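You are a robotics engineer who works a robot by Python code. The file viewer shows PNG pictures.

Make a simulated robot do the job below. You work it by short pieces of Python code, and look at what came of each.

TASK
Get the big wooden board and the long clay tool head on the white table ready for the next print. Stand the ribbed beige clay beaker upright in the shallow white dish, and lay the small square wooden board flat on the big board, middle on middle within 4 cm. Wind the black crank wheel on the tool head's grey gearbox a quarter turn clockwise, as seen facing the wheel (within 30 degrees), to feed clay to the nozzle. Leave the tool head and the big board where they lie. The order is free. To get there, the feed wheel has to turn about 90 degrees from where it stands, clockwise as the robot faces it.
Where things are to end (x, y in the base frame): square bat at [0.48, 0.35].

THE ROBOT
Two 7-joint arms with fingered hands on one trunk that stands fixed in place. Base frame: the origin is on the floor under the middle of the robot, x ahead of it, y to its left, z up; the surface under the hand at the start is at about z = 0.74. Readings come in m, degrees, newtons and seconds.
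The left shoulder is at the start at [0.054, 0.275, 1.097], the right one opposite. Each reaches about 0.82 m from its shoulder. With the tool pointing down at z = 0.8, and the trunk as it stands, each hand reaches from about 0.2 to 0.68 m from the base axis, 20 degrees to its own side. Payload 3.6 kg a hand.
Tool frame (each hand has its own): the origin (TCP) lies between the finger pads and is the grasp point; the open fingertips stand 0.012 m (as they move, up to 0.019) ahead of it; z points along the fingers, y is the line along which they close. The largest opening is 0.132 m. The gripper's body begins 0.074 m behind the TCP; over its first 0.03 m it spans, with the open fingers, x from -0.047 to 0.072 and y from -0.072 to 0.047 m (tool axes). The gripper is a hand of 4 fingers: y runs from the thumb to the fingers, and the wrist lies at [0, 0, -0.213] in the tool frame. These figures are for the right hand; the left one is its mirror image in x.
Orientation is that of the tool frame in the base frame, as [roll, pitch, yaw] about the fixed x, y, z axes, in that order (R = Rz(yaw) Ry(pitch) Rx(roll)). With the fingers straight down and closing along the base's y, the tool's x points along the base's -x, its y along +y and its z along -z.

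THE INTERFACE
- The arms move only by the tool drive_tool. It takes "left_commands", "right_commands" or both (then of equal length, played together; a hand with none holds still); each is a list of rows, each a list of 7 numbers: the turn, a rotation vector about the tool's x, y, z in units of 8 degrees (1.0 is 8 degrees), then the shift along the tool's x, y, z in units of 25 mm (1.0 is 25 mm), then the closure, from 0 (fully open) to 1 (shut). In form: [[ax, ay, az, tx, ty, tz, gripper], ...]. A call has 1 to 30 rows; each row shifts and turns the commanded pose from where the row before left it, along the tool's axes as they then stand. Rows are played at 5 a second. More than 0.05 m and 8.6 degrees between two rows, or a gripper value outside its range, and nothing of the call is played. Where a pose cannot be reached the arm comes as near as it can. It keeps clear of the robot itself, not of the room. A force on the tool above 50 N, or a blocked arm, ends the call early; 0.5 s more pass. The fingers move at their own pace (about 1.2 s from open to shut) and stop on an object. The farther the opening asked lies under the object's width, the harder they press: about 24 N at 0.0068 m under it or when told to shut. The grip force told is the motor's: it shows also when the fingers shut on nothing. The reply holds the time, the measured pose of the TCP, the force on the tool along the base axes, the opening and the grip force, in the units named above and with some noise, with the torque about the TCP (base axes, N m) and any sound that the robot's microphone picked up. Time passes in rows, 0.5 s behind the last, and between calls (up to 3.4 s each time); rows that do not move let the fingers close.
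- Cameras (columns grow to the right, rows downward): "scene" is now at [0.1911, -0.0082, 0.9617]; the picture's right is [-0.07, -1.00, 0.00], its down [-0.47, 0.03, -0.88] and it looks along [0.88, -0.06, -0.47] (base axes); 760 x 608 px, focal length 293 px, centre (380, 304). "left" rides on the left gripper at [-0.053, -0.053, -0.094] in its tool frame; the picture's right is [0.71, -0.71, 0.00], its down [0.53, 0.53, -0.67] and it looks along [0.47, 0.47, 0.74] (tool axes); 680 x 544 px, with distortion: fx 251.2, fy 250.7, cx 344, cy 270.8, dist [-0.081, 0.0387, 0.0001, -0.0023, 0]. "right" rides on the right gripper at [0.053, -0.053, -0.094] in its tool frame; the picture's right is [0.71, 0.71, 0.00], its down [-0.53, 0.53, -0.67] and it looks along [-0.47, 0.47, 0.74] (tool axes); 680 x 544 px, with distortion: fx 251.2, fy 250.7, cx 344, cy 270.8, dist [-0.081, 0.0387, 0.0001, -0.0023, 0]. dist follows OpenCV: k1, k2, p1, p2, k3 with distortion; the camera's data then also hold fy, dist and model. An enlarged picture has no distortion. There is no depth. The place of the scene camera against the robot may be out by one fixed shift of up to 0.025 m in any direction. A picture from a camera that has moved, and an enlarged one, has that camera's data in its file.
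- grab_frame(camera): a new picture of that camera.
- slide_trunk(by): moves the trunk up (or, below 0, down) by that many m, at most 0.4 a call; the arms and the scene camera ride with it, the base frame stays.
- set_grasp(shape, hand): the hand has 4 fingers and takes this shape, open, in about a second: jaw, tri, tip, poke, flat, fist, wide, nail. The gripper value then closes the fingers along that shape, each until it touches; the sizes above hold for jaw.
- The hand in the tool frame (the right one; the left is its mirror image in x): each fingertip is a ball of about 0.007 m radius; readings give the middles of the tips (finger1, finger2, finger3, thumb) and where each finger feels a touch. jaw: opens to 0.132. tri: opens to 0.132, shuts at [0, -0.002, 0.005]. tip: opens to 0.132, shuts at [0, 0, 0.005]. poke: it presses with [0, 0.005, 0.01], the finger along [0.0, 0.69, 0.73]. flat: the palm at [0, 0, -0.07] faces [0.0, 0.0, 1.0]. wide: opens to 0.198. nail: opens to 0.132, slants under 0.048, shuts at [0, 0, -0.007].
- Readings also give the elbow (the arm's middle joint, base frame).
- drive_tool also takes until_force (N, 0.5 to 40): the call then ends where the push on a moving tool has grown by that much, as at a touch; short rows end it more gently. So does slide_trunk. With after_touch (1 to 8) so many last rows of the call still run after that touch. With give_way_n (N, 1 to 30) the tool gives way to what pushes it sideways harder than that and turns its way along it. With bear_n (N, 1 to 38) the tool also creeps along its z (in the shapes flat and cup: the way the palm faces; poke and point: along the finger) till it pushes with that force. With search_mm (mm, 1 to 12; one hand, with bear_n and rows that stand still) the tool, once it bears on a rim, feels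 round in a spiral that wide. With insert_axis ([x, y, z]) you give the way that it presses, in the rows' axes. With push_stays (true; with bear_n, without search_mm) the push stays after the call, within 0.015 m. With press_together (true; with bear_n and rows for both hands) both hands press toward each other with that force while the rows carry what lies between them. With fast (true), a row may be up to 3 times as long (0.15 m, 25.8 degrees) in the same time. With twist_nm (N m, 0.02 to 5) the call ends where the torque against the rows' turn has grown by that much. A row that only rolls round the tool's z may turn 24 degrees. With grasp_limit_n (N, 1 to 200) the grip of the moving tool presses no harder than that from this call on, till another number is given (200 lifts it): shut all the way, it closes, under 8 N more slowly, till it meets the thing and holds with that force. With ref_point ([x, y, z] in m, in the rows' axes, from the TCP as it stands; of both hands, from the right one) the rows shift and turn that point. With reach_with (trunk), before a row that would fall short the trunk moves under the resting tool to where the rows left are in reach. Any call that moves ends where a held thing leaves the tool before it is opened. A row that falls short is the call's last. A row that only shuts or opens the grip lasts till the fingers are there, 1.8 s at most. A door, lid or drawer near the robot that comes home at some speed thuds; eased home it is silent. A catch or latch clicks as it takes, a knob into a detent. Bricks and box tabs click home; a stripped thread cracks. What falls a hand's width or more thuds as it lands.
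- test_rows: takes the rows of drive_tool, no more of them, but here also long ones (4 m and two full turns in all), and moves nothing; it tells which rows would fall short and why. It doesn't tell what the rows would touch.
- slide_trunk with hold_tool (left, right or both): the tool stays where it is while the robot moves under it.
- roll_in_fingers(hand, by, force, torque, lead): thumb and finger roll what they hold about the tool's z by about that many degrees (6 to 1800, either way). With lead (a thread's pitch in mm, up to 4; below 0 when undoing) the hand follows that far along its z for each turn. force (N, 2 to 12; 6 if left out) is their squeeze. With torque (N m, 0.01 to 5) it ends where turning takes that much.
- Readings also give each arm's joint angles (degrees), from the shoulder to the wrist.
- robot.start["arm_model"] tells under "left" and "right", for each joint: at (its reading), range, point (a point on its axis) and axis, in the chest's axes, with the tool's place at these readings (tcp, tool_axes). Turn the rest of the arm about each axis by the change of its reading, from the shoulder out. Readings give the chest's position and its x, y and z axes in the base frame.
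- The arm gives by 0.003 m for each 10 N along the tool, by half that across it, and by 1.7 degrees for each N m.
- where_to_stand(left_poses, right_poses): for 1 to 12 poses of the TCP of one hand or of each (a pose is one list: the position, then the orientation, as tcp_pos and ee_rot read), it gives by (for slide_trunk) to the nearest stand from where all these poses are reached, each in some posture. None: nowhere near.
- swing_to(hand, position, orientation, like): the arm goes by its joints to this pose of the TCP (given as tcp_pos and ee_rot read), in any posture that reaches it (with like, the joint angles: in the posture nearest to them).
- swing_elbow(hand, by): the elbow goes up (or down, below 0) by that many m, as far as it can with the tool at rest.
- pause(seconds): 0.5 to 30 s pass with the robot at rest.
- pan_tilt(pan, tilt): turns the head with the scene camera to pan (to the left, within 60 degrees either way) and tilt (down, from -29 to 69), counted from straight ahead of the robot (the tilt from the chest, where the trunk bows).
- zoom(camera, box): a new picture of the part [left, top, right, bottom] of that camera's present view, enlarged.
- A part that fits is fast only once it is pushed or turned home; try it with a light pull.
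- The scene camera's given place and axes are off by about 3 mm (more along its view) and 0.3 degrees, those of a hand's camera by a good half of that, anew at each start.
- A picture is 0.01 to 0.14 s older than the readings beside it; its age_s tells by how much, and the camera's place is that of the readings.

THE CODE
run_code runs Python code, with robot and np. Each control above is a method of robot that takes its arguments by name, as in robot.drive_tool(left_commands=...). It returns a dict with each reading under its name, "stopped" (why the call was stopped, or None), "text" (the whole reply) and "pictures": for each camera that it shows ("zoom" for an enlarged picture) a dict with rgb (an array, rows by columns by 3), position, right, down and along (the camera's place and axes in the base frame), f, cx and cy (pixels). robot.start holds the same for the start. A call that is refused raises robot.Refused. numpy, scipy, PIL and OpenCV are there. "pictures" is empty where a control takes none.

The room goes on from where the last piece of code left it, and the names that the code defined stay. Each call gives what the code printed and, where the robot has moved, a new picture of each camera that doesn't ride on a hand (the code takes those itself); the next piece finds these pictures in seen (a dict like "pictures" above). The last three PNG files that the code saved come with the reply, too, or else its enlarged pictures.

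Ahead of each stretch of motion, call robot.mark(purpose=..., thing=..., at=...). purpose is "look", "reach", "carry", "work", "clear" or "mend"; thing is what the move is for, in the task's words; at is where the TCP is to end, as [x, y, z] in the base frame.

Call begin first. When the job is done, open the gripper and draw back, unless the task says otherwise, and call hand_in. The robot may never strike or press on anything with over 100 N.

Request:
begin()

```text
The code runs in /workdir/runs/start0.
time_s: 0.0
left_tcp_pos: [0.4187, 0.2074, 1.1443]
left_ee_rot: [-180.0, -0.1, 180.0]
left_force: [-0.1, 0.5, -0.9]
left_moment: [0.02, -0.02, -0.02]
left_opening: 0.132
left_grip_force: 0.0
left_shape: jaw
left_fingertips: [[-0.0728, -0.0001, 0.0047], [-0.0003, 0.0728, 0.0048], [0.0737, 0.0, 0.0044], [-0.0005, -0.0734, 0.0054]]
left_joint angles: [107.7, 59.5, -57.1, 93.6, -64.0, 115.2, -23.1]
left_elbow: [0.2904, 0.4319, 1.2264]
right_tcp_pos: [0.4747, -0.109, 1.156]
right_ee_rot: [-180.0, -0.1, 180.0]
right_force: [0.7, 0.5, 0.4]
right_moment: [0.01, 0.04, 0.01]
right_opening: 0.1319
right_grip_force: 0.0
right_shape: jaw
right_fingertips: [[0.0724, 0.0003, 0.0047], [-0.0005, 0.0729, 0.0057], [-0.071, 0.0006, 0.0054], [-0.0003, -0.0736, 0.0047]]
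right_joint angles: [114.4, 39.2, -61.6, 69.4, 108.8, -115.2, -27.8]
right_elbow: [0.3312, -0.3222, 1.2392]
trunk travel left (down, up): [-0.35, 0.326]
chest position: [0.0135, 0.0002, 1.072]
chest axes: [[0.998, -0.0002, -0.0636], [0.0002, 1.0, 0.0], [0.0636, 0.0, 0.998]]
head pan, tilt: [-4.2, 27.8]
at 0 s; pictures: scene
```

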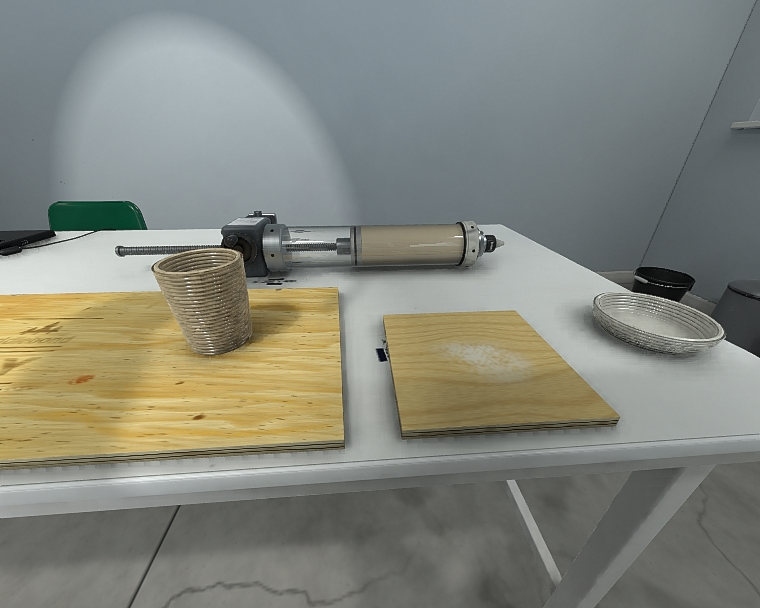

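```python
import numpy as np, cv2, json
from PIL import Image
print(robot.start.keys())
print(robot.start['text'])
print(json.dumps(robot.start['arm_model'],default=lambda o: np.array(o).tolist()))
p=robot.start['pictures']['scene']
print({k:v for k,v in p.items() if k!='rgb'})
L=robot.grab_frame(camera='left'); R_=robot.grab_frame(camera='right')
for n,r in (('left',L),('right',R_)):
    pic=r['pictures'][n]
    print({k:v for k,v in pic.items() if k!='rgb'})
    Image.fromarray(pic['rgb']).save(n+'0.png')
z=robot.zoom(camera='scene',box=[190,180,320,300])
Image.fromarray(z['pictures']['zoom']['rgb']).save('z0.png')
print({k:v for k,v in z['pictures']['zoom'].items() if k!='rgb'})
```

```text
dict_keys(['stopped', 'text', 'time_s', 'left_tcp_pos', 'left_ee_rot', 'left_force', 'left_moment', 'left_opening', 'left_grip_force', 'left_shape', 'left_fingertips', 'left_joint angles', 'left_elbow', 'right_tcp_pos', 'right_ee_rot', 'right_force', 'right_moment', 'right_opening', 'right_grip_force', 'right_shape', 'right_fingertips', 'right_joint angles', 'right_elbow', 'trunk travel left (down, up)', 'chest position', 'chest axes', 'head pan, tilt', 'pictures', 'arm_model'])
time_s: 0.0
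left_tcp_pos: [0.4187, 0.2074, 1.1443]
left_ee_rot: [-180.0, -0.1, 180.0]
left_force: [-0.1, 0.5, -0.9]
left_moment: [0.02, -0.02, -0.02]
left_opening: 0.132
left_grip_force: 0.0
left_shape: jaw
left_fingertips: [[-0.0728, -0.0001, 0.0047], [-0.0003, 0.0728, 0.0048], [0.0737, 0.0, 0.0044], [-0.0005, -0.0734, 0.0054]]
left_joint angles: [107.7, 59.5, -57.1, 93.6, -64.0, 115.2, -23.1]
left_elbow: [0.2904, 0.4319, 1.2264]
right_tcp_pos: [0.4747, -0.109, 1.156]
right_ee_rot: [-180.0, -0.1, 180.0]
right_force: [0.7, 0.5, 0.4]
right_moment: [0.01, 0.04, 0.01]
right_opening: 0.1319
right_grip_force: 0.0
right_shape: jaw
right_fingertips: [[0.0724, 0.0003, 0.0047], [-0.0005, 0.0729, 0.0057], [-0.071, 0.0006, 0.0054], [-0.0003, -0.0736, 0.0047]]
right_joint angles: [114.4, 39.2, -61.6, 69.4, 108.8, -115.2, -27.8]
right_elbow: [0.3312, -0.3222, 1.2392]
trunk travel left (down, up): [-0.35, 0.326]
chest position: [0.0135, 0.0002, 1.072]
chest axes: [[0.998, -0.0002, -0.0636], [0.0002, 1.0, 0.0], [0.0636, 0.0, 0.998]]
head pan, tilt: [-4.2, 27.8]
{"left": {"at": [107.69, 59.48, -57.13, 93.61, -64.0, 115.21, -23.14], "range": [[-66.0, 170.0], [-23.0, 147.0], [-147.0, 147.0], [2.0, 144.0], [-164.0, 164.0], [-115.0, 115.0], [-172.0, 172.0]], "point": [[0.0188, 0.2146, 0.0015], [0.0379, 0.2748, 0.0265], [0.1039, 0.3288, 0.0653], [0.2686, 0.4314, 0.1696], [0.32, 0.3701, 0.2239], [0.3842, 0.2072, 0.3116], [0.3877, 0.2072, 0.2567]], "axis": [[0.0003, -0.9553, -0.2955], [-0.3048, -0.2816, 0.9098], [-0.7043, -0.5764, -0.4144], [0.604, -0.1799, -0.7764], [-0.3279, 0.8318, -0.4479], [0.9176, 0.3931, 0.0582], [-0.0634, 0.0002, 0.998]], "slides": [false, false, false, false, false, false, false], "tcp": [0.3977, 0.2072, 0.0991], "tool_axes": [[-0.998, -0.0001, -0.0634], [-0.0001, 1.0, -0.0002],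 [0.0634, -0.0002, -0.998]]}, "right": {"at": [114.42, 39.21, -61.57, 69.43, 108.85, -115.21, -27.76], "range": [[-66.0, 170.0], [-23.0, 147.0], [-147.0, 147.0], [2.0, 144.0], [-164.0, 164.0], [-115.0, 115.0], [-172.0, 172.0]], "point": [[0.0188, -0.2146, 0.0014], [0.0371, -0.2742, 0.0286], [0.1161, -0.2972, 0.0733], [0.3033, -0.323, 0.1865], [0.3615, -0.2656, 0.2381], [0.4385, -0.1088, 0.3266], [0.442, -0.1088, 0.2717]], "axis": [[-0.0003, -0.9553, 0.2955], [0.4142, -0.2691, -0.8695], [0.8437, -0.2449, 0.4777], [-0.5269, -0.2068, 0.8244], [0.393, 0.8008, 0.452], [0.8834, -0.4652, 0.056], [0.0634, 0.0002, -0.998]], "slides": [false, false, false, false, false, false, false], "tcp": [0.452, -0.1088, 0.1142], "tool_axes": [[-0.998, -0.0007, -0.0634], [-0.0007, 1.0, 0.0002], [0.0634, 0.0002, -0.998]]}}
{'position': array([ 0.1911, -0.0082,  0.9617]), 'right': array([-7.270e-02, -9.974e-01,  1.000e-04]), 'down': array([-0.466 ,  0.0339, -0.8841]), 'along': array([ 0.8818, -0.0643, -0.4672]), 'f': 293.2, 'cx': 380.0, 'cy': 304.0, 'age_s': 0.04}
{'position': array([0.4715, 0.152 , 1.2372]), 'right': array([-7.069e-01, -7.073e-01,  2.000e-04]), 'down': array([-0.5256,  0.5256,  0.669 ]), 'along': array([-0.4732,  0.4728, -0.7433]), 'f': 251.2, 'cx': 344.0, 'cy': 270.8, 'fy': 250.7, 'dist': array([-0.081 ,  0.0387,  0.0001, -0.0023,  0.    ]), 'model': 'radial', 'age_s': 0.047}
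{'position': array([ 0.42  , -0.1619,  1.2496]), 'right': array([-0.706 ,  0.7082,  0.001 ]), 'down': array([0.5274, 0.5247, 0.6683]), 'along': array([ 0.4728,  0.4723, -0.744 ]), 'f': 251.2, 'cx': 344.0, 'cy': 270.8, 'fy': 250.7, 'dist': array([-0.081 ,  0.0387,  0.0001, -0.0023,  0.    ]), 'model': 'radial', 'age_s': 0.022}
{'position': array([ 0.1911, -0.0082,  0.9617]), 'right': array([-7.270e-02, -9.974e-01,  1.000e-04]), 'down': array([-0.466 ,  0.0339, -0.8841]), 'along': array([ 0.8818, -0.0643, -0.4672]), 'f': 1485.4, 'cx': 1013.3, 'cy': 628.3, 'age_s': 0.04}
at 0 s; pictures: left0.png, right0.png, z0.png
```

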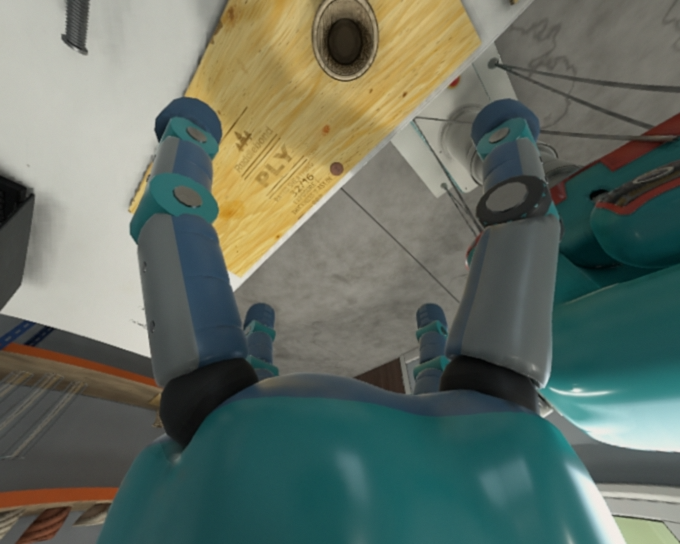

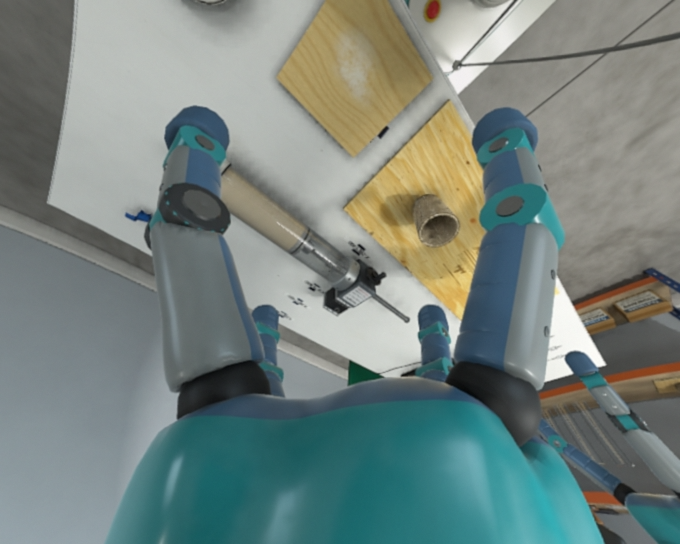

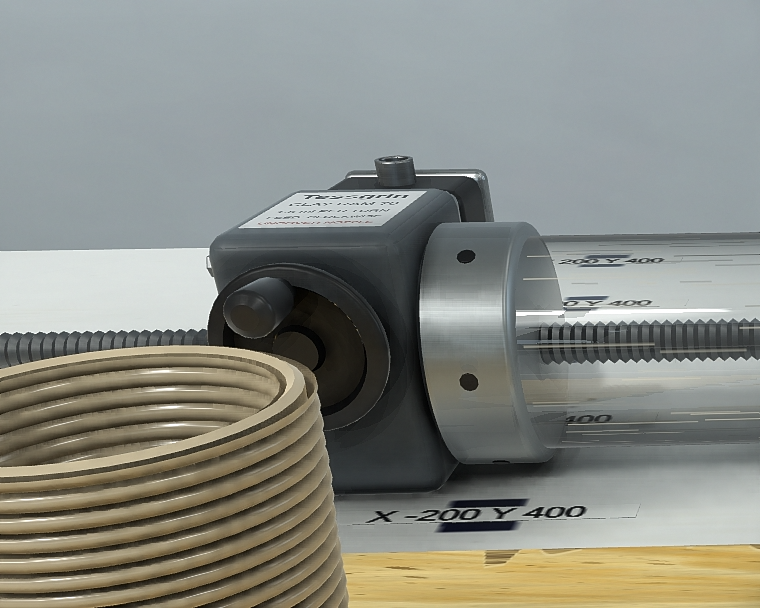

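```python
def zm(cam,box,name):
    z=robot.zoom(camera=cam,box=box)['pictures']['zoom']
    Image.fromarray(z['rgb']).save(name+'.png')
    return z
z1=zm('scene',[225,205,275,245],'z1')
z2=zm('scene',[440,205,540,285],'z2')
z3=zm('right',[310,250,400,322],'z3')
```

```text
at 0 s; pictures: z1.png, z2.png, z3.png
```

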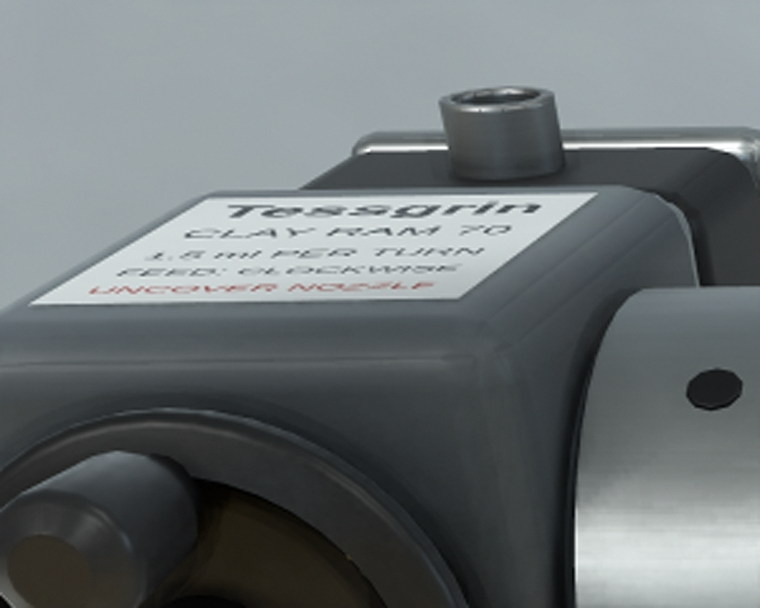

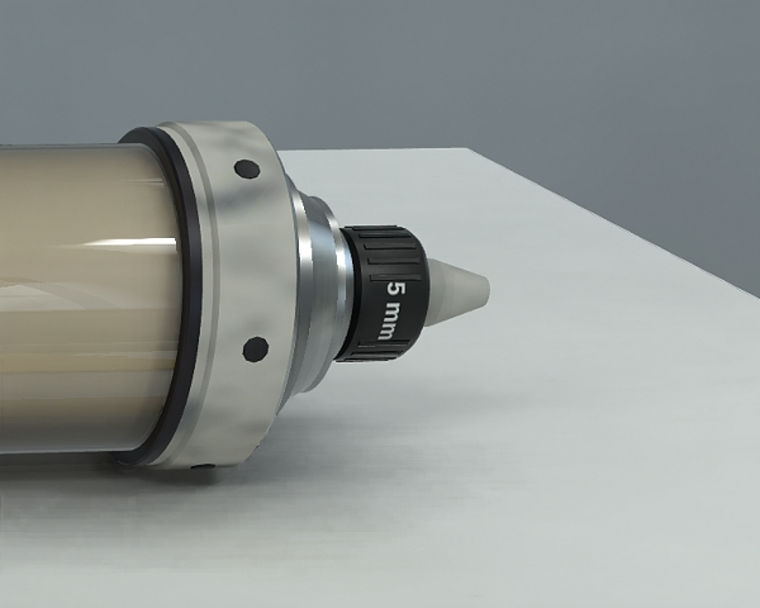

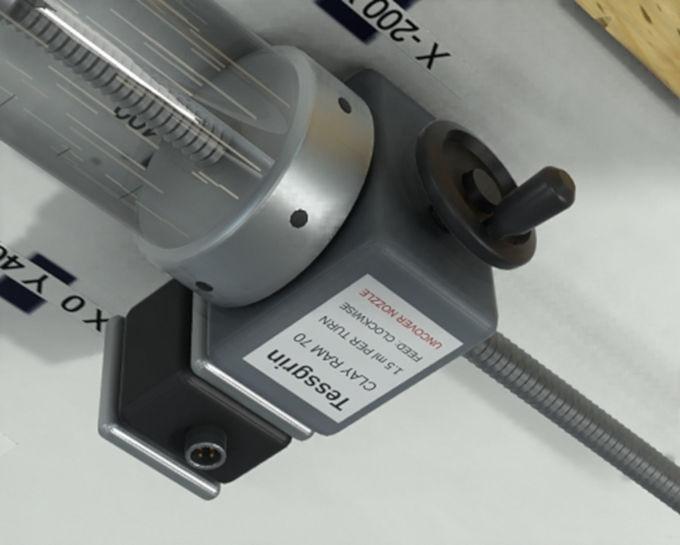

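```python
S0=robot.grab_frame(camera='scene')['pictures']['scene']
L0=L['pictures']['left']; R0=R_['pictures']['right']
z4=zm('scene',[370,270,630,478],'z4')
z5=zm('scene',[580,250,740,378],'z5')
z6=zm('scene',[130,235,290,363],'z6')
```

```text
at 0 s; pictures: z4.png, z5.png, z6.png
```

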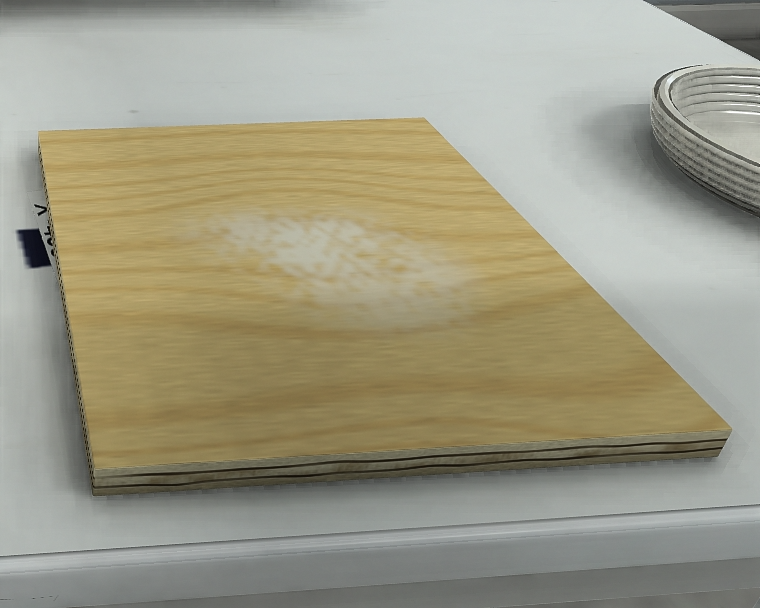

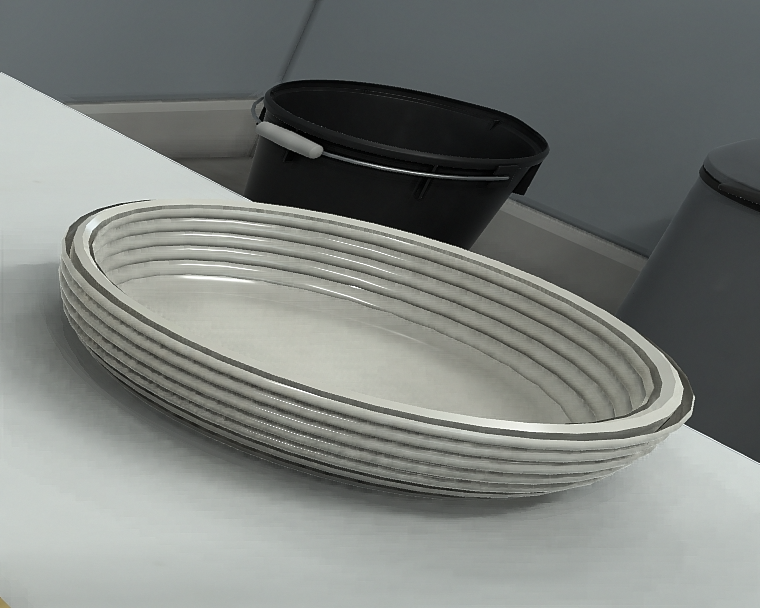

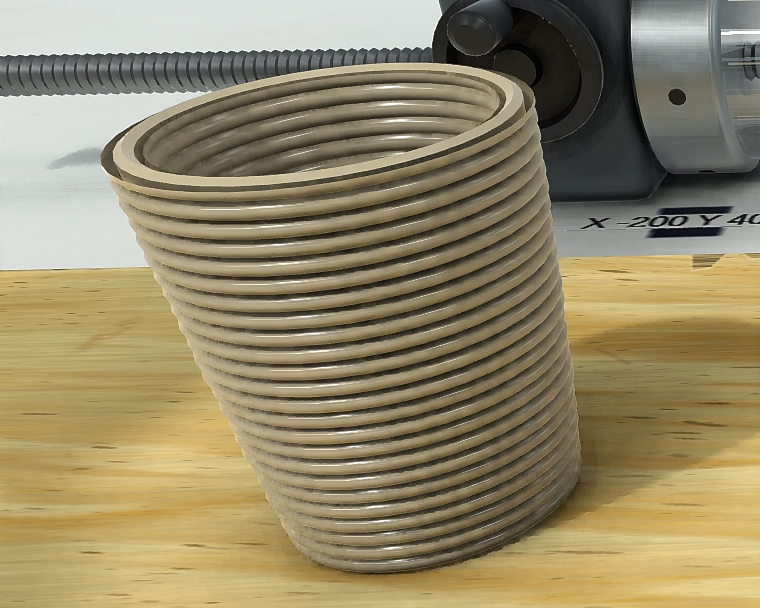

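```python
z7=zm('right',[250,0,470,176],'z7')
z8=zm('right',[330,90,540,258],'z8')
z9=zm('left',[280,0,410,104],'z9')
for z in (z4,z5,z6,z7,z8,z9): print({k:v for k,v in z.items() if k!='rgb'})
```

```text
{'position': array([ 0.1911, -0.0082,  0.9617]), 'right': array([-7.270e-02, -9.974e-01,  1.000e-04]), 'down': array([-0.466 ,  0.0339, -0.8841]), 'along': array([ 0.8818, -0.0643, -0.4672]), 'f': 857.0, 'cx': 29.2, 'cy': 99.4, 'age_s': 0.04}
{'position': array([ 0.1911, -0.0082,  0.9617]), 'right': array([-7.270e-02, -9.974e-01,  1.000e-04]), 'down': array([-0.466 ,  0.0339, -0.8841]), 'along': array([ 0.8818, -0.0643, -0.4672]), 'f': 1392.6, 'cx': -950.0, 'cy': 256.5, 'age_s': 0.04}
{'position': array([ 0.1911, -0.0082,  0.9617]), 'right': array([-7.270e-02, -9.974e-01,  1.000e-04]), 'down': array([-0.466 ,  0.0339, -0.8841]), 'along': array([ 0.8818, -0.0643, -0.4672]), 'f': 1392.6, 'cx': 1187.5, 'cy': 327.8, 'age_s': 0.04}
{'position': array([ 0.42  , -0.1619,  1.2496]), 'right': array([-0.706 ,  0.7082,  0.001 ]), 'down': array([0.5274, 0.5247, 0.6683]), 'along': array([ 0.4728,  0.4723, -0.744 ]), 'f': 733.2, 'cx': 288.7, 'cy': 825.8, 'age_s': 0.022}
{'position': array([ 0.42  , -0.1619,  1.2496]), 'right': array([-0.706 ,  0.7082,  0.001 ]), 'down': array([0.5274, 0.5247, 0.6683]), 'along': array([ 0.4728,  0.4723, -0.744 ]), 'f': 774.5, 'cx': 44.2, 'cy': 584.9, 'age_s': 0.022}
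{'position': array([0.4715, 0.152 , 1.2372]), 'right': array([-7.069e-01, -7.073e-01,  2.000e-04]), 'down': array([-0.5256,  0.5256,  0.669 ]), 'along': array([-0.4732,  0.4728, -0.7433]), 'f': 1237.2, 'cx': 331.5, 'cy': 1393.5, 'age_s': 0.047}
at 0 s; pictures: z7.png, z8.png, z9.png
```

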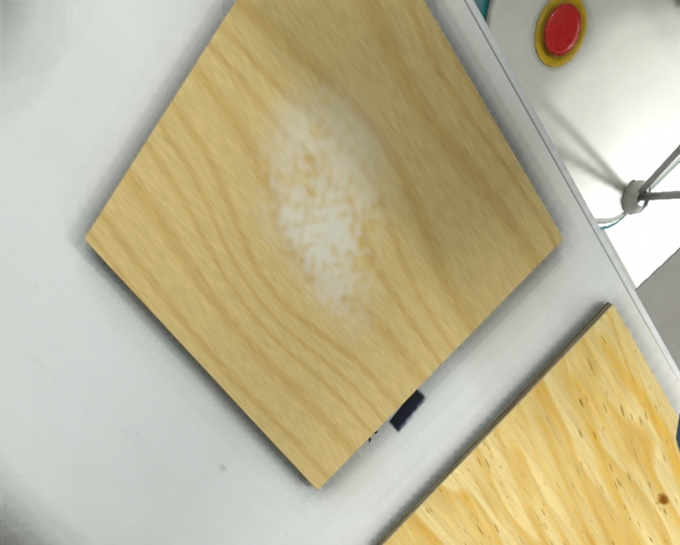

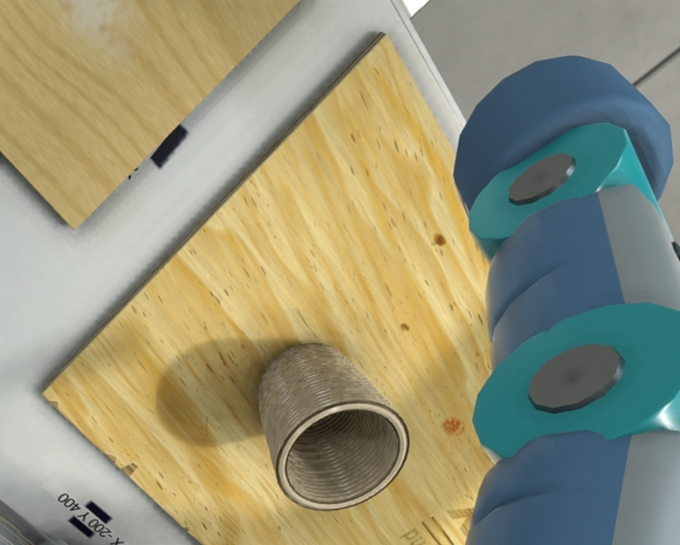

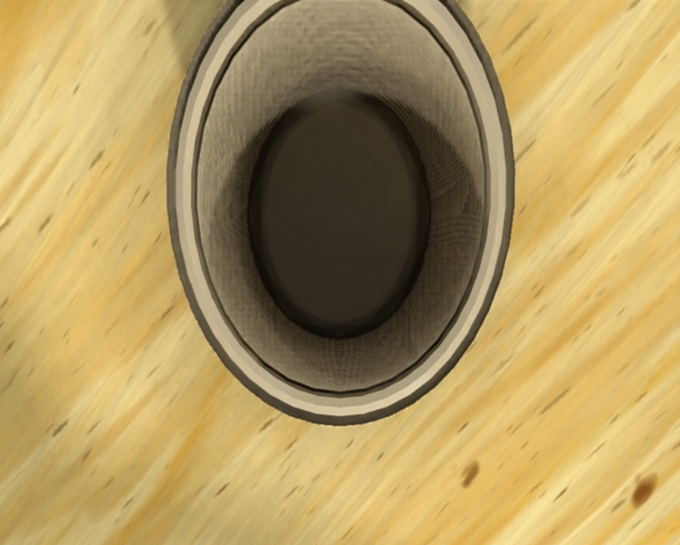

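```python
def ray(p,u,v):
    if 'dist' in p and p.get('dist') is not None:
        K=np.array([[p['f'],0,p['cx']],[0,p['fy'],p['cy']],[0,0,1]])
        x,y=cv2.undistortPointsIter(np.array([[[u,v]]],float),K,np.array(p['dist']),None,None,(3,100,1e-9))[0,0]
    else:
        x=(u-p['cx'])/p['f']; y=(v-p['cy'])/p['f']
    d=np.array(p['along'])+x*np.array(p['right'])+y*np.array(p['down'])
    return np.array(p['position'],float), d/np.linalg.norm(d)
def onz(p,u,v,z,sh=np.zeros(3)):
    o,d=ray(p,u,v); o=o+sh
    return o+d*(z-o[2])/d[2]
def tri(rays):
    A=np.zeros((3,3));b=np.zeros(3)
    for o,d in rays:
        M=np.eye(3)-np.outer(d,d);A+=M;b+=M@o
    X=np.linalg.solve(A,b)
    return X,[round(float(np.linalg.norm(np.cross(X-o,d))),4) for o,d in rays]
def proj(p,X,sh=np.zeros(3)):
    d=np.array(X)-np.array(p['position'])-sh
    x=d@p['right']/(d@p['along']);y=d@p['down']/(d@p['along'])
    if 'dist' in p and p.get('dist') is not None:
        k1,k2,p1,p2,k3=p['dist'];r2=x*x+y*y
        s=1+k1*r2+k2*r2*r2
        x,y=x*s+2*p1*x*y+p2*(r2+2*x*x), y*s+p1*(r2+2*y*y)+2*p2*x*y
        return np.array([p['cx']+p['f']*x,p['cy']+p['fy']*y])
    return np.array([p['cx']+p['f']*x,p['cy']+p['f']*y])
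np.set_printoptions(precision=4,suppress=True)
print('small far-left',tri([ray(z4,38,131),ray(z7,317,488)]))
print('small far-right',tri([ray(z4,426,118),ray(z7,85,238)]))
print('small near-left',tri([ray(z4,92,471),ray(z7,562,238)]))
print('big near-right',tri([ray(S0,344,441),ray(z8,384,33)]))
print('big far-right',tri([ray(S0,338,288),ray(z8,44,393)]))
za=zm('left',[400,0,560,128],'za')
zb=zm('left',[100,120,320,296],'zb')
zc=zm('scene',[0,270,360,558],'zc')
```

```text
small far-left (array([ 0.5131, -0.0402,  0.7733]), [0.0049, 0.0049])
small far-right (array([ 0.513 , -0.2134,  0.774 ]), [0.0029, 0.0029])
small near-left (array([ 0.3414, -0.0396,  0.7695]), [0.0041, 0.0041])
big near-right (array([0.3369, 0.0039, 0.7684]), [0.0043, 0.0043])
big far-right (array([0.6004, 0.022 , 0.7729]), [0.0044, 0.0044])
at 0 s; pictures: za.png, zb.png, zc.png
```

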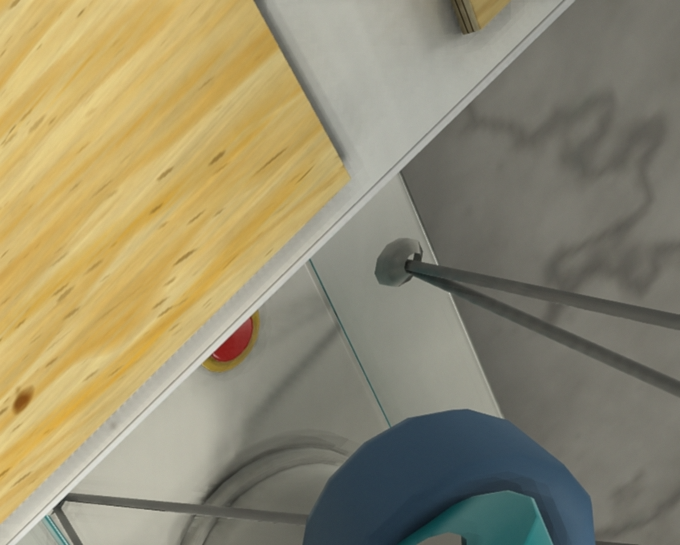

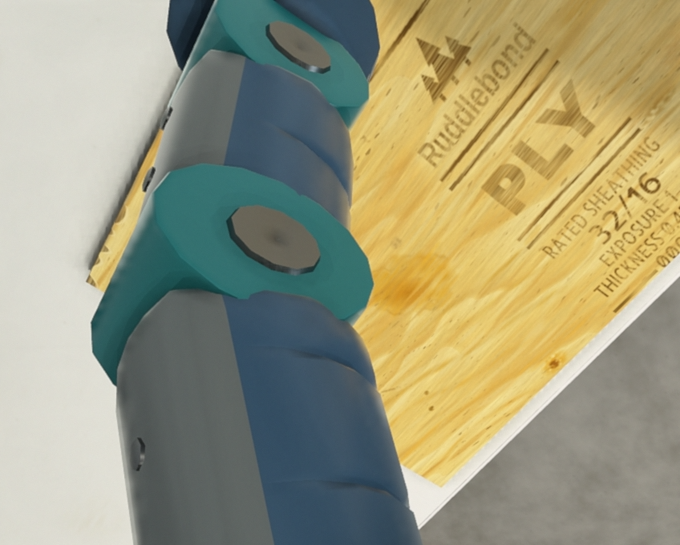

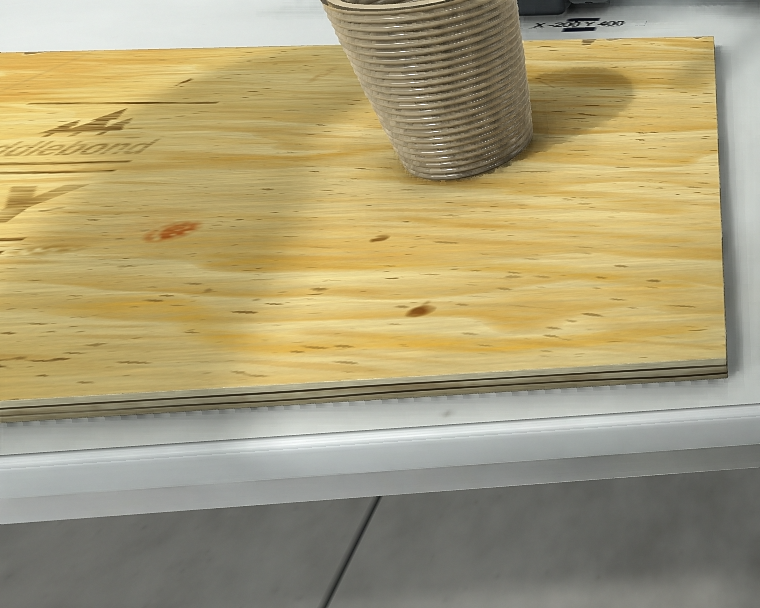

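```python
from scipy.optimize import least_squares
obs={
'bigNR':[('s',zc,726,359),('r',z8,384,33),('l',za,349,177)],
'knot1':[('s',zc,420,311),('r',z8,440,240),('l',za,22,400),('l',z9,644,490)],
'knot2':[('s',zc,379,238),('r',z8,404,326),('l',z9,471,474)],
'red':[('s',zc,178,231),('r',z8,453,426),('l',L0,326,129)],
'smNL':[('s',z4,92,471),('r',z7,562,238),('l',za,478,29)],
'smFL':[('s',z4,38,131),('r',z7,317,488)],
'smFR':[('s',z4,426,118),('r',z7,85,238)],
'bigFR':[('s',zc,713,37),('r',z8,44,393)],
}
for k,o in obs.items():
    h=[ray(p,u,v) for c,p,u,v in o if c!='s']
    if len(h)>1: print(k,tri(h))
names=list(obs)
def res(x):
    sh=x[:3];r=[]
    for i,k in enumerate(names):
        X=x[3+3*i:6+3*i]
        for c,p,u,v in obs[k]:
            o,d=ray(p,u,v)
            if c=='s': o=o+sh
            r+=list(np.cross(X-o,d))
    return np.array(r)
x0=np.concatenate([np.zeros(3)]+[tri([ray(p,u,v) for c,p,u,v in obs[k]])[0] for k in names])
s=least_squares(res,x0)
SH=s.x[:3];print('shift',SH,np.abs(s.fun).max())
for i,k in enumerate(names): print(k,s.x[3+3*i:6+3*i])
```

```text
bigNR (array([0.3371, 0.0018, 0.7598]), [0.0026, 0.0026])
knot1 (array([0.3664, 0.1179, 0.7629]), [0.0039, 0.0019, 0.0019])
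knot2 (array([0.4067, 0.1533, 0.7617]), [0.0026, 0.0026])
red (array([0.4189, 0.2446, 0.7638]), [0.0034, 0.0034])
smNL (array([ 0.3415, -0.0419,  0.7609]), [0.0029, 0.0029])
shift [-0.0006 -0.0065 -0.0098] 0.003240750985676333
bigNR [0.3374 0.0017 0.7605]
knot1 [0.3662 0.118  0.762 ]
knot2 [0.4068 0.1532 0.7626]
red [0.4188 0.2452 0.7624]
smNL [ 0.3416 -0.042   0.7612]
smFL [ 0.5135 -0.0425  0.7648]
smFR [ 0.5132 -0.2169  0.7646]
bigFR [0.6024 0.0203 0.7647]
at 0 s; pictures: none, as the robot has not moved
```

```python
def fitcirc(obsl,x0,fixz=None):
    def r(x):
        out=[]
        z=x[2] if fixz is None else fixz
        for p,sh,pts in obsl:
            for u,v in pts:
                X=onz(p,u,v,z,sh)
                out.append(np.hypot(X[0]-x[0],X[1]-x[1])-x[3])
        return np.array(out)
    s=least_squares(r,x0);return s.x,np.abs(s.fun).max()
Z3=np.zeros(3)
# beaker rim: the light top band's middle
print('beaker rim',fitcirc([(z9,Z3,[(184,190),(499,180),(335,405),(215,315),(460,325),(230,25),(455,25)]),
 (z8,Z3,[(345,405),(281,465),(405,445),(335,505),(300,425),(385,485)]),
 (z6,SH,[(122,155),(514,95),(400,68),(270,184),(200,108),(440,143)])],[0.46,0.15,0.85,0.04]))
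for zz in (0.752,0.762):
  print('beaker foot',zz,fitcirc([(z6,SH,[(305,556),(340,571),(380,574),(450,566),(520,540),(565,505),(581,478)])],[0.46,0.15,zz,0.03],zz))
print('beaker inner floor',fitcirc([(z9,Z3,[(250,210),(429,210),(340,338),(340,90)])],[0.46,0.15,0.767,0.03],0.767))
zd=zm('right',[160,0,260,80],'zd')
for zz in (0.77,0.775,0.78,0.785):
  print('dish rim',zz,fitcirc([(z5,SH,[(78,245),(110,212),(200,202),(330,218),(480,265),(620,330),(672,390),(640,422),(540,428),(400,408),(250,368),(130,302)])],[0.46,-0.4,zz,0.07],zz))
for zz in (0.742,0.75):
  print('dish foot',zz,fitcirc([(z5,SH,[(90,352),(150,400),(250,450),(350,484),(450,498),(520,497)])],[0.46,-0.4,zz,0.07],zz))
print('bat thickness', onz(z4,92,471,0.762,SH), [ (zz,onz(z4,93,495,zz,SH)) for zz in (0.748,0.75,0.752)])
print('big corners',onz(zb,90,283,0.762),onz(zb,442,487,0.762))
print('table edge',onz(z4,0,560,0.75,SH),onz(z4,760,508,0.75,SH),onz(zc,0,458,0.75,SH))
print('handle end',tri([(ray(z1,36,567)[0]+SH,ray(z1,36,567)[1]),ray(z3,567,186)]))
print('hub',tri([(ray(z0 if False else z6,514,70)[0]+SH,ray(z6,514,70)[1]),ray(z3,485,186)]))
```

```text
beaker rim (array([0.4765, 0.142 , 0.8555, 0.0352]), np.float64(0.0039055991102151452))
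beaker foot 0.752 (array([0.492 , 0.1498, 0.7452, 0.0323]), np.float64(0.0005087243160400781))
beaker foot 0.762 (array([ 0.4769,  0.1416, -0.1409,  0.0307]), np.float64(0.0004832973276127882))
beaker inner floor (array([0.4786, 0.1417, 0.7664, 0.0247]), np.float64(5.119354209376717e-05))
dish rim 0.77 (array([ 0.4845, -0.3791,  0.77  ,  0.0592]), np.float64(0.0024874194647165337))
dish rim 0.775 (array([ 0.4764, -0.3691, -0.2126,  0.0576]), np.float64(0.0024190453024978895))
dish rim 0.78 (array([ 0.4683, -0.359 ,  0.78  ,  0.0559]), np.float64(0.0023506560738269233))
dish rim 0.785 (array([ 0.4602, -0.349 ,  0.8147,  0.0543]), np.float64(0.00228231646470186))
dish foot 0.742 (array([ 0.4878, -0.3851,  0.7762,  0.0525]), np.float64(0.0011828263357267499))
dish foot 0.75 (array([ 0.4765, -0.371 ,  0.765 ,  0.0505]), np.float64(0.0011377256396856161))
bat thickness [ 0.3411 -0.0421  0.762 ] [(0.748, array([ 0.3445, -0.0433,  0.748 ])), (0.75, array([ 0.343, -0.043,  0.75 ])), (0.752, array([ 0.3415, -0.0427,  0.752 ]))]
big corners [0.6193 0.6602 0.762 ] [0.3436 0.6639 0.762 ]
table edge [ 0.3263 -0.0173  0.75  ] [ 0.3263 -0.2188  0.75  ] [0.3263 0.2329 0.75  ]
handle end (array([0.6276, 0.1781, 0.8314]), [0.0005, 0.0005])
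hub (array([0.656 , 0.1765, 0.8111]), [0.0001, 0.0001])
at 0 s; pictures: zd.png
```

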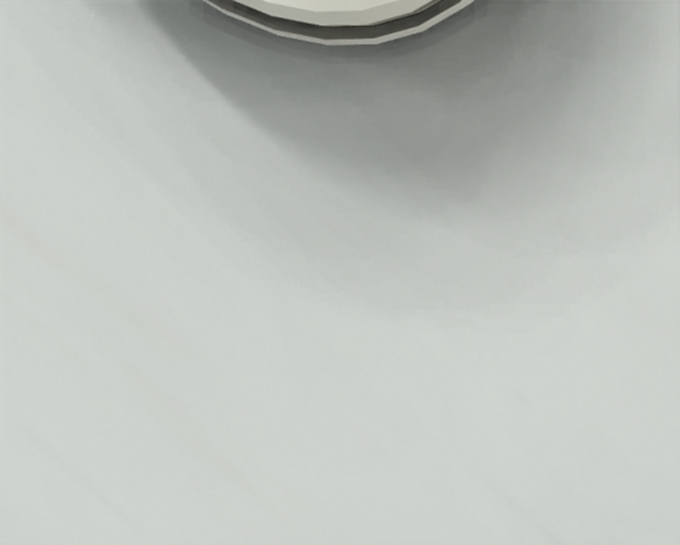

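```python
from scipy.spatial.transform import Rotation as Rot, Slerp
from scipy.interpolate import PchipInterpolator
state=dict(robot.start)
def upd(r):
    global state
    for k,v in r.items():
        if k not in('pictures',): state[k]=v
    return r
def pose(h):
    return np.array(state[h+'_tcp_pos'],float), Rot.from_euler('xyz',state[h+'_ee_rot'],degrees=True)
DOWN=Rot.from_euler('xyz',[180,0,180],degrees=True)
def Rz(a): return Rot.from_euler('z',a,degrees=True)
def Rax(ax,a): ax=np.array(ax,float); return Rot.from_rotvec(ax/np.linalg.norm(ax)*np.radians(a))
def torows(p0,R0,poses,grips):
    rows=[];p,R=p0,R0
    for (q,Q),g in zip(poses,grips):
        rv=(R.inv()*Q).as_rotvec(degrees=True)/8
        t=R.inv().apply(np.array(q)-p)/0.025
        rows.append([*map(float,rv),*map(float,t),float(g)])
        p,R=np.array(q),Q
    return rows
def ease(n,a=0.25):
    # trapezoid speed profile, n steps
    t=(np.arange(n)+0.5)/n
    v=np.minimum(1,np.minimum(t/a,(1-t)/a)) if a>0 else np.ones(n)
    v=np.maximum(v,0.15)
    return np.cumsum(v)/v.sum()
def path(p0,R0,wps,R1,n,rot_span=(0,1),a=0.25):
    # smooth curve through waypoints, orientation slerped over rot_span of the way
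    P=np.array([p0]+[np.array(w,float) for w in wps])
    d=np.r_[0,np.cumsum(np.maximum(np.linalg.norm(np.diff(P,axis=0),axis=1),1e-6))]
    f=PchipInterpolator(d/d[-1],P,axis=0) if len(P)>2 else (lambda s:P[0]+s*(P[1]-P[0]))
    sl=Slerp([0,1],Rot.concatenate([R0,R1]))
    out=[]
    for s in ease(n,a):
        s=min(s,1)
        u=np.clip((s-rot_span[0])/(rot_span[1]-rot_span[0]),0,1)
        out.append((np.array(f(s)),sl(u)))
    return out
def chk(rows):
    r=np.array(rows);return round(np.linalg.norm(r[:,:3],axis=1).max()*8,1),round(np.linalg.norm(r[:,3:6],axis=1).max()*.025,4),len(rows)
def brief(r,hs=('left','right')):
    upd(r);print('t',r.get('time_s'),'stopped',r.get('stopped'))
    for h in hs:
        print(h,*[(k,r.get(h+'_'+k)) for k in('tcp_pos','ee_rot','force','moment','opening','grip_force','joint angles','elbow')])
def eul(R): return [float(a) for a in R.as_euler('xyz',degrees=True)]
BK=np.array([0.477,0.142,0.0])
print(robot.where_to_stand(right_poses=[[0.477,0.142,0.83]+eul(DOWN),[0.477,0.142,0.9]+eul(DOWN),[0.477,-0.37,0.83]+eul(DOWN)])['text'])
pr,Rr=pose('right');pl,Rl=pose('left')
for tilt in (0,8,15):
    RG=Rax([1,-1,0],tilt)*Rz(20)*DOWN
    print(RG.as_matrix()[:,2])
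    pp=path(pr,Rr,[[0.477,0.06,0.99],[0.477,0.142,0.90],[0.477,0.142,0.83]],RG,20,(0,0.7))
    lp=path(pl,Rl,[[0.46,0.40,1.08]],Rl,20)
    rr=torows(pr,Rr,pp,[0]*20);lr=torows(pl,Rl,lp,[0]*20)
    print(tilt,chk(rr),robot.test_rows(right_commands=rr,left_commands=lr)['text'])
```

```text
by: None
[-0.  0. -1.]
0 (np.float64(1.9), np.float64(0.032), 20) right hand would fall short: row 13, 14, 15 (row 13: the arm would meet the robot's body; short by 0.016 m and 1.0 degrees; no clear posture reaches the last pose from here; it does with the tool turned by [14.0, -6.0, 0.0] degrees about the base axes; with reach_with the robot looks for a place from which the rows are in reach)
left fingertips at the last pose, as now bent (base frame): [[0.531, 0.4, 1.076], [0.458, 0.473, 1.076], [0.385, 0.4, 1.076], [0.458, 0.327, 1.076]]
right fingertips at the last pose, as now bent (base frame): [[0.408, 0.118, 0.826], [0.451, 0.21, 0.827], [0.543, 0.167, 0.827], [0.5, 0.074, 0.827]]
[ 0.0984  0.0984 -0.9903]
8 (np.float64(2.0), np.float64(0.032), 20) right hand would fall short: row 19 (row 19: the arm would meet the robot's body; short by 0.008 m and 0.0 degrees; the last pose is in reach with the trunk moved by -0.25 m; with reach_with the robot looks for a place from which the rows are in reach)
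left fingertips at the last pose, as now bent (base frame): [[0.531, 0.4, 1.076], [0.458, 0.473, 1.076], [0.385, 0.4, 1.076], [0.458, 0.327, 1.076]]
right fingertips at the last pose, as now bent (base frame): [[0.409, 0.119, 0.817], [0.451, 0.21, 0.83], [0.543, 0.167, 0.835], [0.501, 0.074, 0.822]]
[ 0.183   0.183  -0.9659]
15 (np.float64(2.4), np.float64(0.032), 20) every row is in reach
left fingertips at the last pose, as now bent (base frame): [[0.531, 0.4, 1.076], [0.458, 0.473, 1.076], [0.385, 0.4, 1.076], [0.458, 0.327, 1.076]]
right fingertips at the last pose, as now bent (base frame): [[0.41, 0.12, 0.81], [0.451, 0.21, 0.834], [0.542, 0.166, 0.844], [0.502, 0.075, 0.819]]
at 0 s; pictures: scene
```

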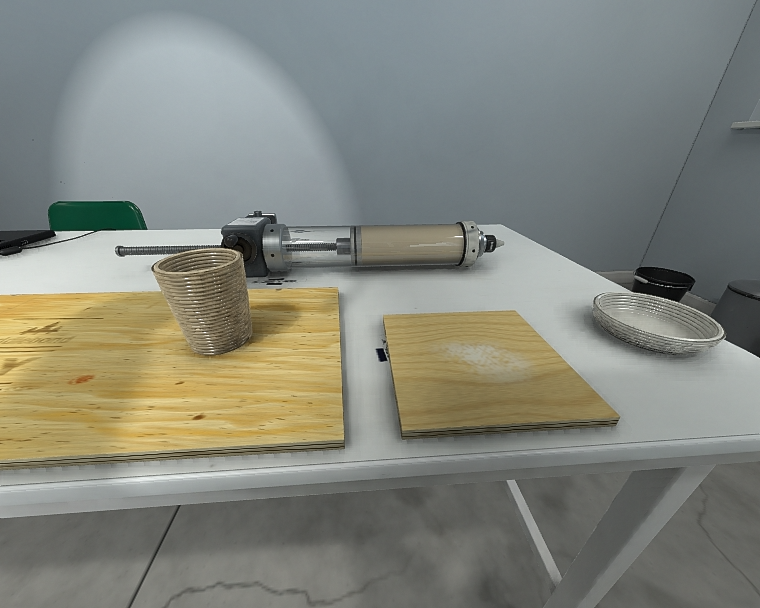

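```python
def short(t): return t.split('\n')[0][:420]
for yaw in (0,-45,-90,45,90):
    RG=Rz(yaw)*DOWN
    print(yaw,robot.where_to_stand(left_poses=[[0.428,-0.13,0.757]+eul(RG),[0.428,-0.13,0.80]+eul(RG),[0.48,0.345,0.77]+eul(RG)])['text'])
    lp=path(pl,Rl,[[0.45,0.1,0.95],[0.428,-0.13,0.83],[0.428,-0.13,0.757]],RG,24,(0,0.7))
    rp=path(pr,Rr,[[0.45,-0.42,1.0]],Rr,24,a=0.1)
    rp=path(pr,Rr,[[0.45,-0.42,1.0]],Rr,10,a=0.1); rp+= [rp[-1]]*14
    rr=torows(pr,Rr,rp,[0]*24);lr=torows(pl,Rl,lp,[0]*24)
    print('   ',short(robot.test_rows(right_commands=rr,left_commands=lr)['text']))
```

```text
0 by: -0.3
    left hand would fall short: row 20, 21, 22, 23 (row 20: the arm would meet the robot's body; short by 0.011 m and 0.0 degrees; the last pose is in reach with the trunk moved by -0.05 m; with reach_with the robot looks for a place from which the rows are in reach)
-45 by: -0.3
    left hand would fall short: row 20, 21, 22, 23 (row 20: the arm would meet the robot's body; short by 0.008 m and 0.0 degrees; the last pose is in reach with the trunk moved by -0.05 m; with reach_with the robot looks for a place from which the rows are in reach)
-90 by: -0.3
    left hand would fall short: row 20, 21, 22, 23 (row 20: the arm would meet the robot's body; short by 0.011 m and 0.0 degrees; the last pose is in reach with the trunk moved by -0.05 m; with reach_with the robot looks for a place from which the rows are in reach)
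45 by: -0.3
    left hand would fall short: row 19, 21, 22, 23 (row 19: the arm would meet the robot's body; short by 0.01 m and 0.0 degrees; the last pose is in reach with the trunk moved by -0.05 m; with reach_with the robot looks for a place from which the rows are in reach)
90 by: -0.3
    left hand would fall short: row 19 (row 19: the arm would meet the robot's body; short by 0.019 m and 0.0 degrees; the last pose is in reach with the trunk moved by -0.05 m; with reach_with the robot looks for a place from which the rows are in reach)
at 0 s; pictures: scene
```

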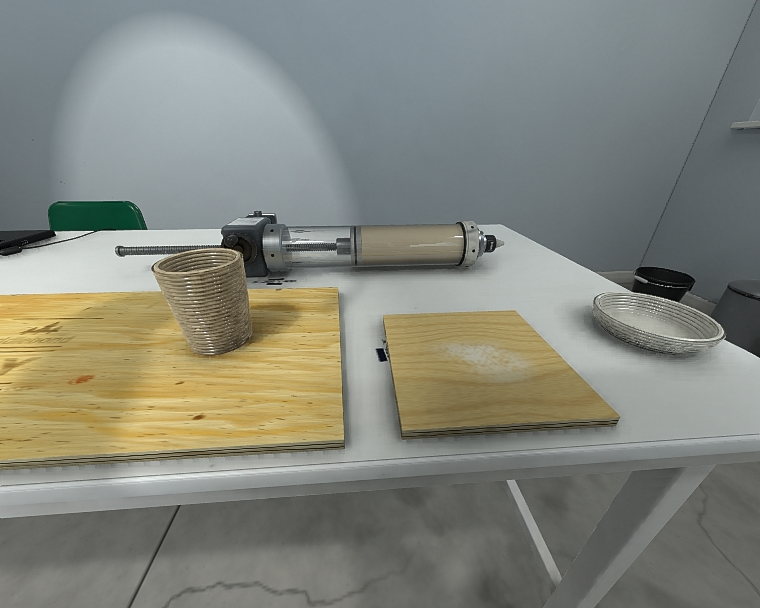

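```python
for yaw in (0,-90):
  for z in (0.74,0.75,0.76,0.77,0.78,0.80,0.83,0.88):
    RG=Rz(yaw)*DOWN
    print(yaw,z,robot.where_to_stand(left_poses=[[0.428,-0.13,z]+eul(RG)])['text'])
for y in (-0.12,-0.11,-0.10,-0.08):
    print(y,robot.where_to_stand(left_poses=[[0.428,y,z]+eul(DOWN) for z in (0.745,0.76,0.8)])['text'])
for z in (0.82,0.83,0.86,0.9):
    print('r',z,robot.where_to_stand(right_poses=[[0.477,0.142,z]+eul(Rz(20)*DOWN)])['text'])
```

```text
0 0.74 by: -0.1
0 0.75 by: -0.1
0 0.76 by: -0.1
0 0.77 by: -0.3
0 0.78 by: -0.3
0 0.8 by: -0.2
0 0.83 by: -0.2
0 0.88 by: -0.2
-90 0.74 by: -0.1
-90 0.75 by: -0.1
-90 0.76 by: -0.1
-90 0.77 by: -0.3
-90 0.78 by: -0.3
-90 0.8 by: -0.3
-90 0.83 by: 0.0
-90 0.88 by: 0.0
-0.12 by: -0.3
-0.11 by: -0.3
-0.1 by: -0.3
-0.08 by: -0.2
r 0.82 by: None
r 0.83 by: None
r 0.86 by: None
r 0.9 by: None
at 0 s; pictures: scene
```

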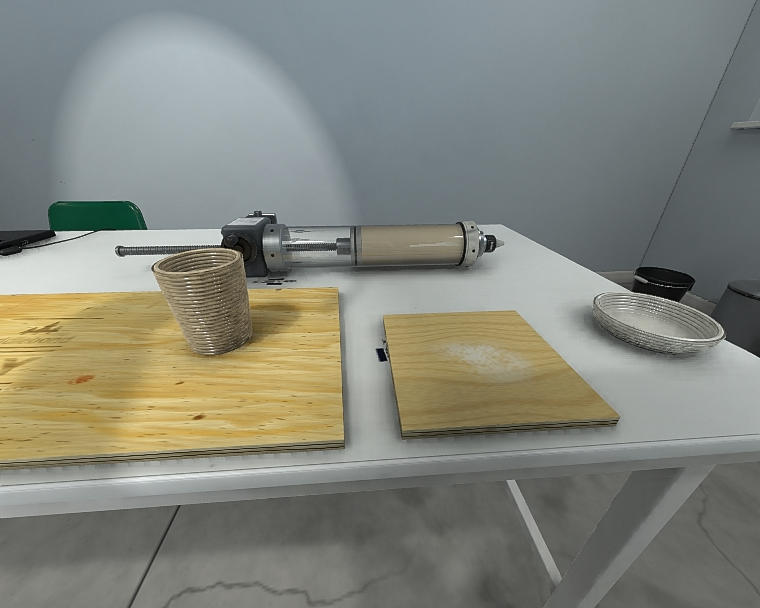

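```python
for az in (15,0,-20,-40):
  for tilt in (10,13,16):
    RG=Rz(az)*Rax([1,0,0],tilt)*DOWN
    zt=RG.as_matrix()[:,2]
    G=np.array([0.477,0.142,0.828])
    pp=path(pr,Rr,[[0.477,0.04,0.99],G+[0,-0.003,0.075],G],RG,16,(0,0.7))
    pp+=path(G,RG,[G+[0,-0.003,0.05],[0.477,-0.1,0.89],[0.477,-0.37,0.87]],RG,14)
    lp=path(pl,Rl,[[0.48,0.42,1.05]],Rl,12); lp+=[lp[-1]]*18
    rr=torows(pr,Rr,pp,[0]*30);lr=torows(pl,Rl,lp,[0]*30)
    print(az,tilt,short(robot.test_rows(right_commands=rr,left_commands=lr)['text'])[:150])
```

```text
15 10 right hand would fall short: row 15, 16 (row 15: the arm would meet the robot's body; short by 0.006 m and 0.0 degrees; another posture of the arm rea
15 13 every row is in reach
15 16 every row is in reach
0 10 every row is in reach
0 13 every row is in reach
0 16 every row is in reach
-20 10 every row is in reach
-20 13 every row is in reach
-20 16 every row is in reach
-40 10 every row is in reach
-40 13 every row is in reach
-40 16 every row is in reach
at 0 s; pictures: scene
```

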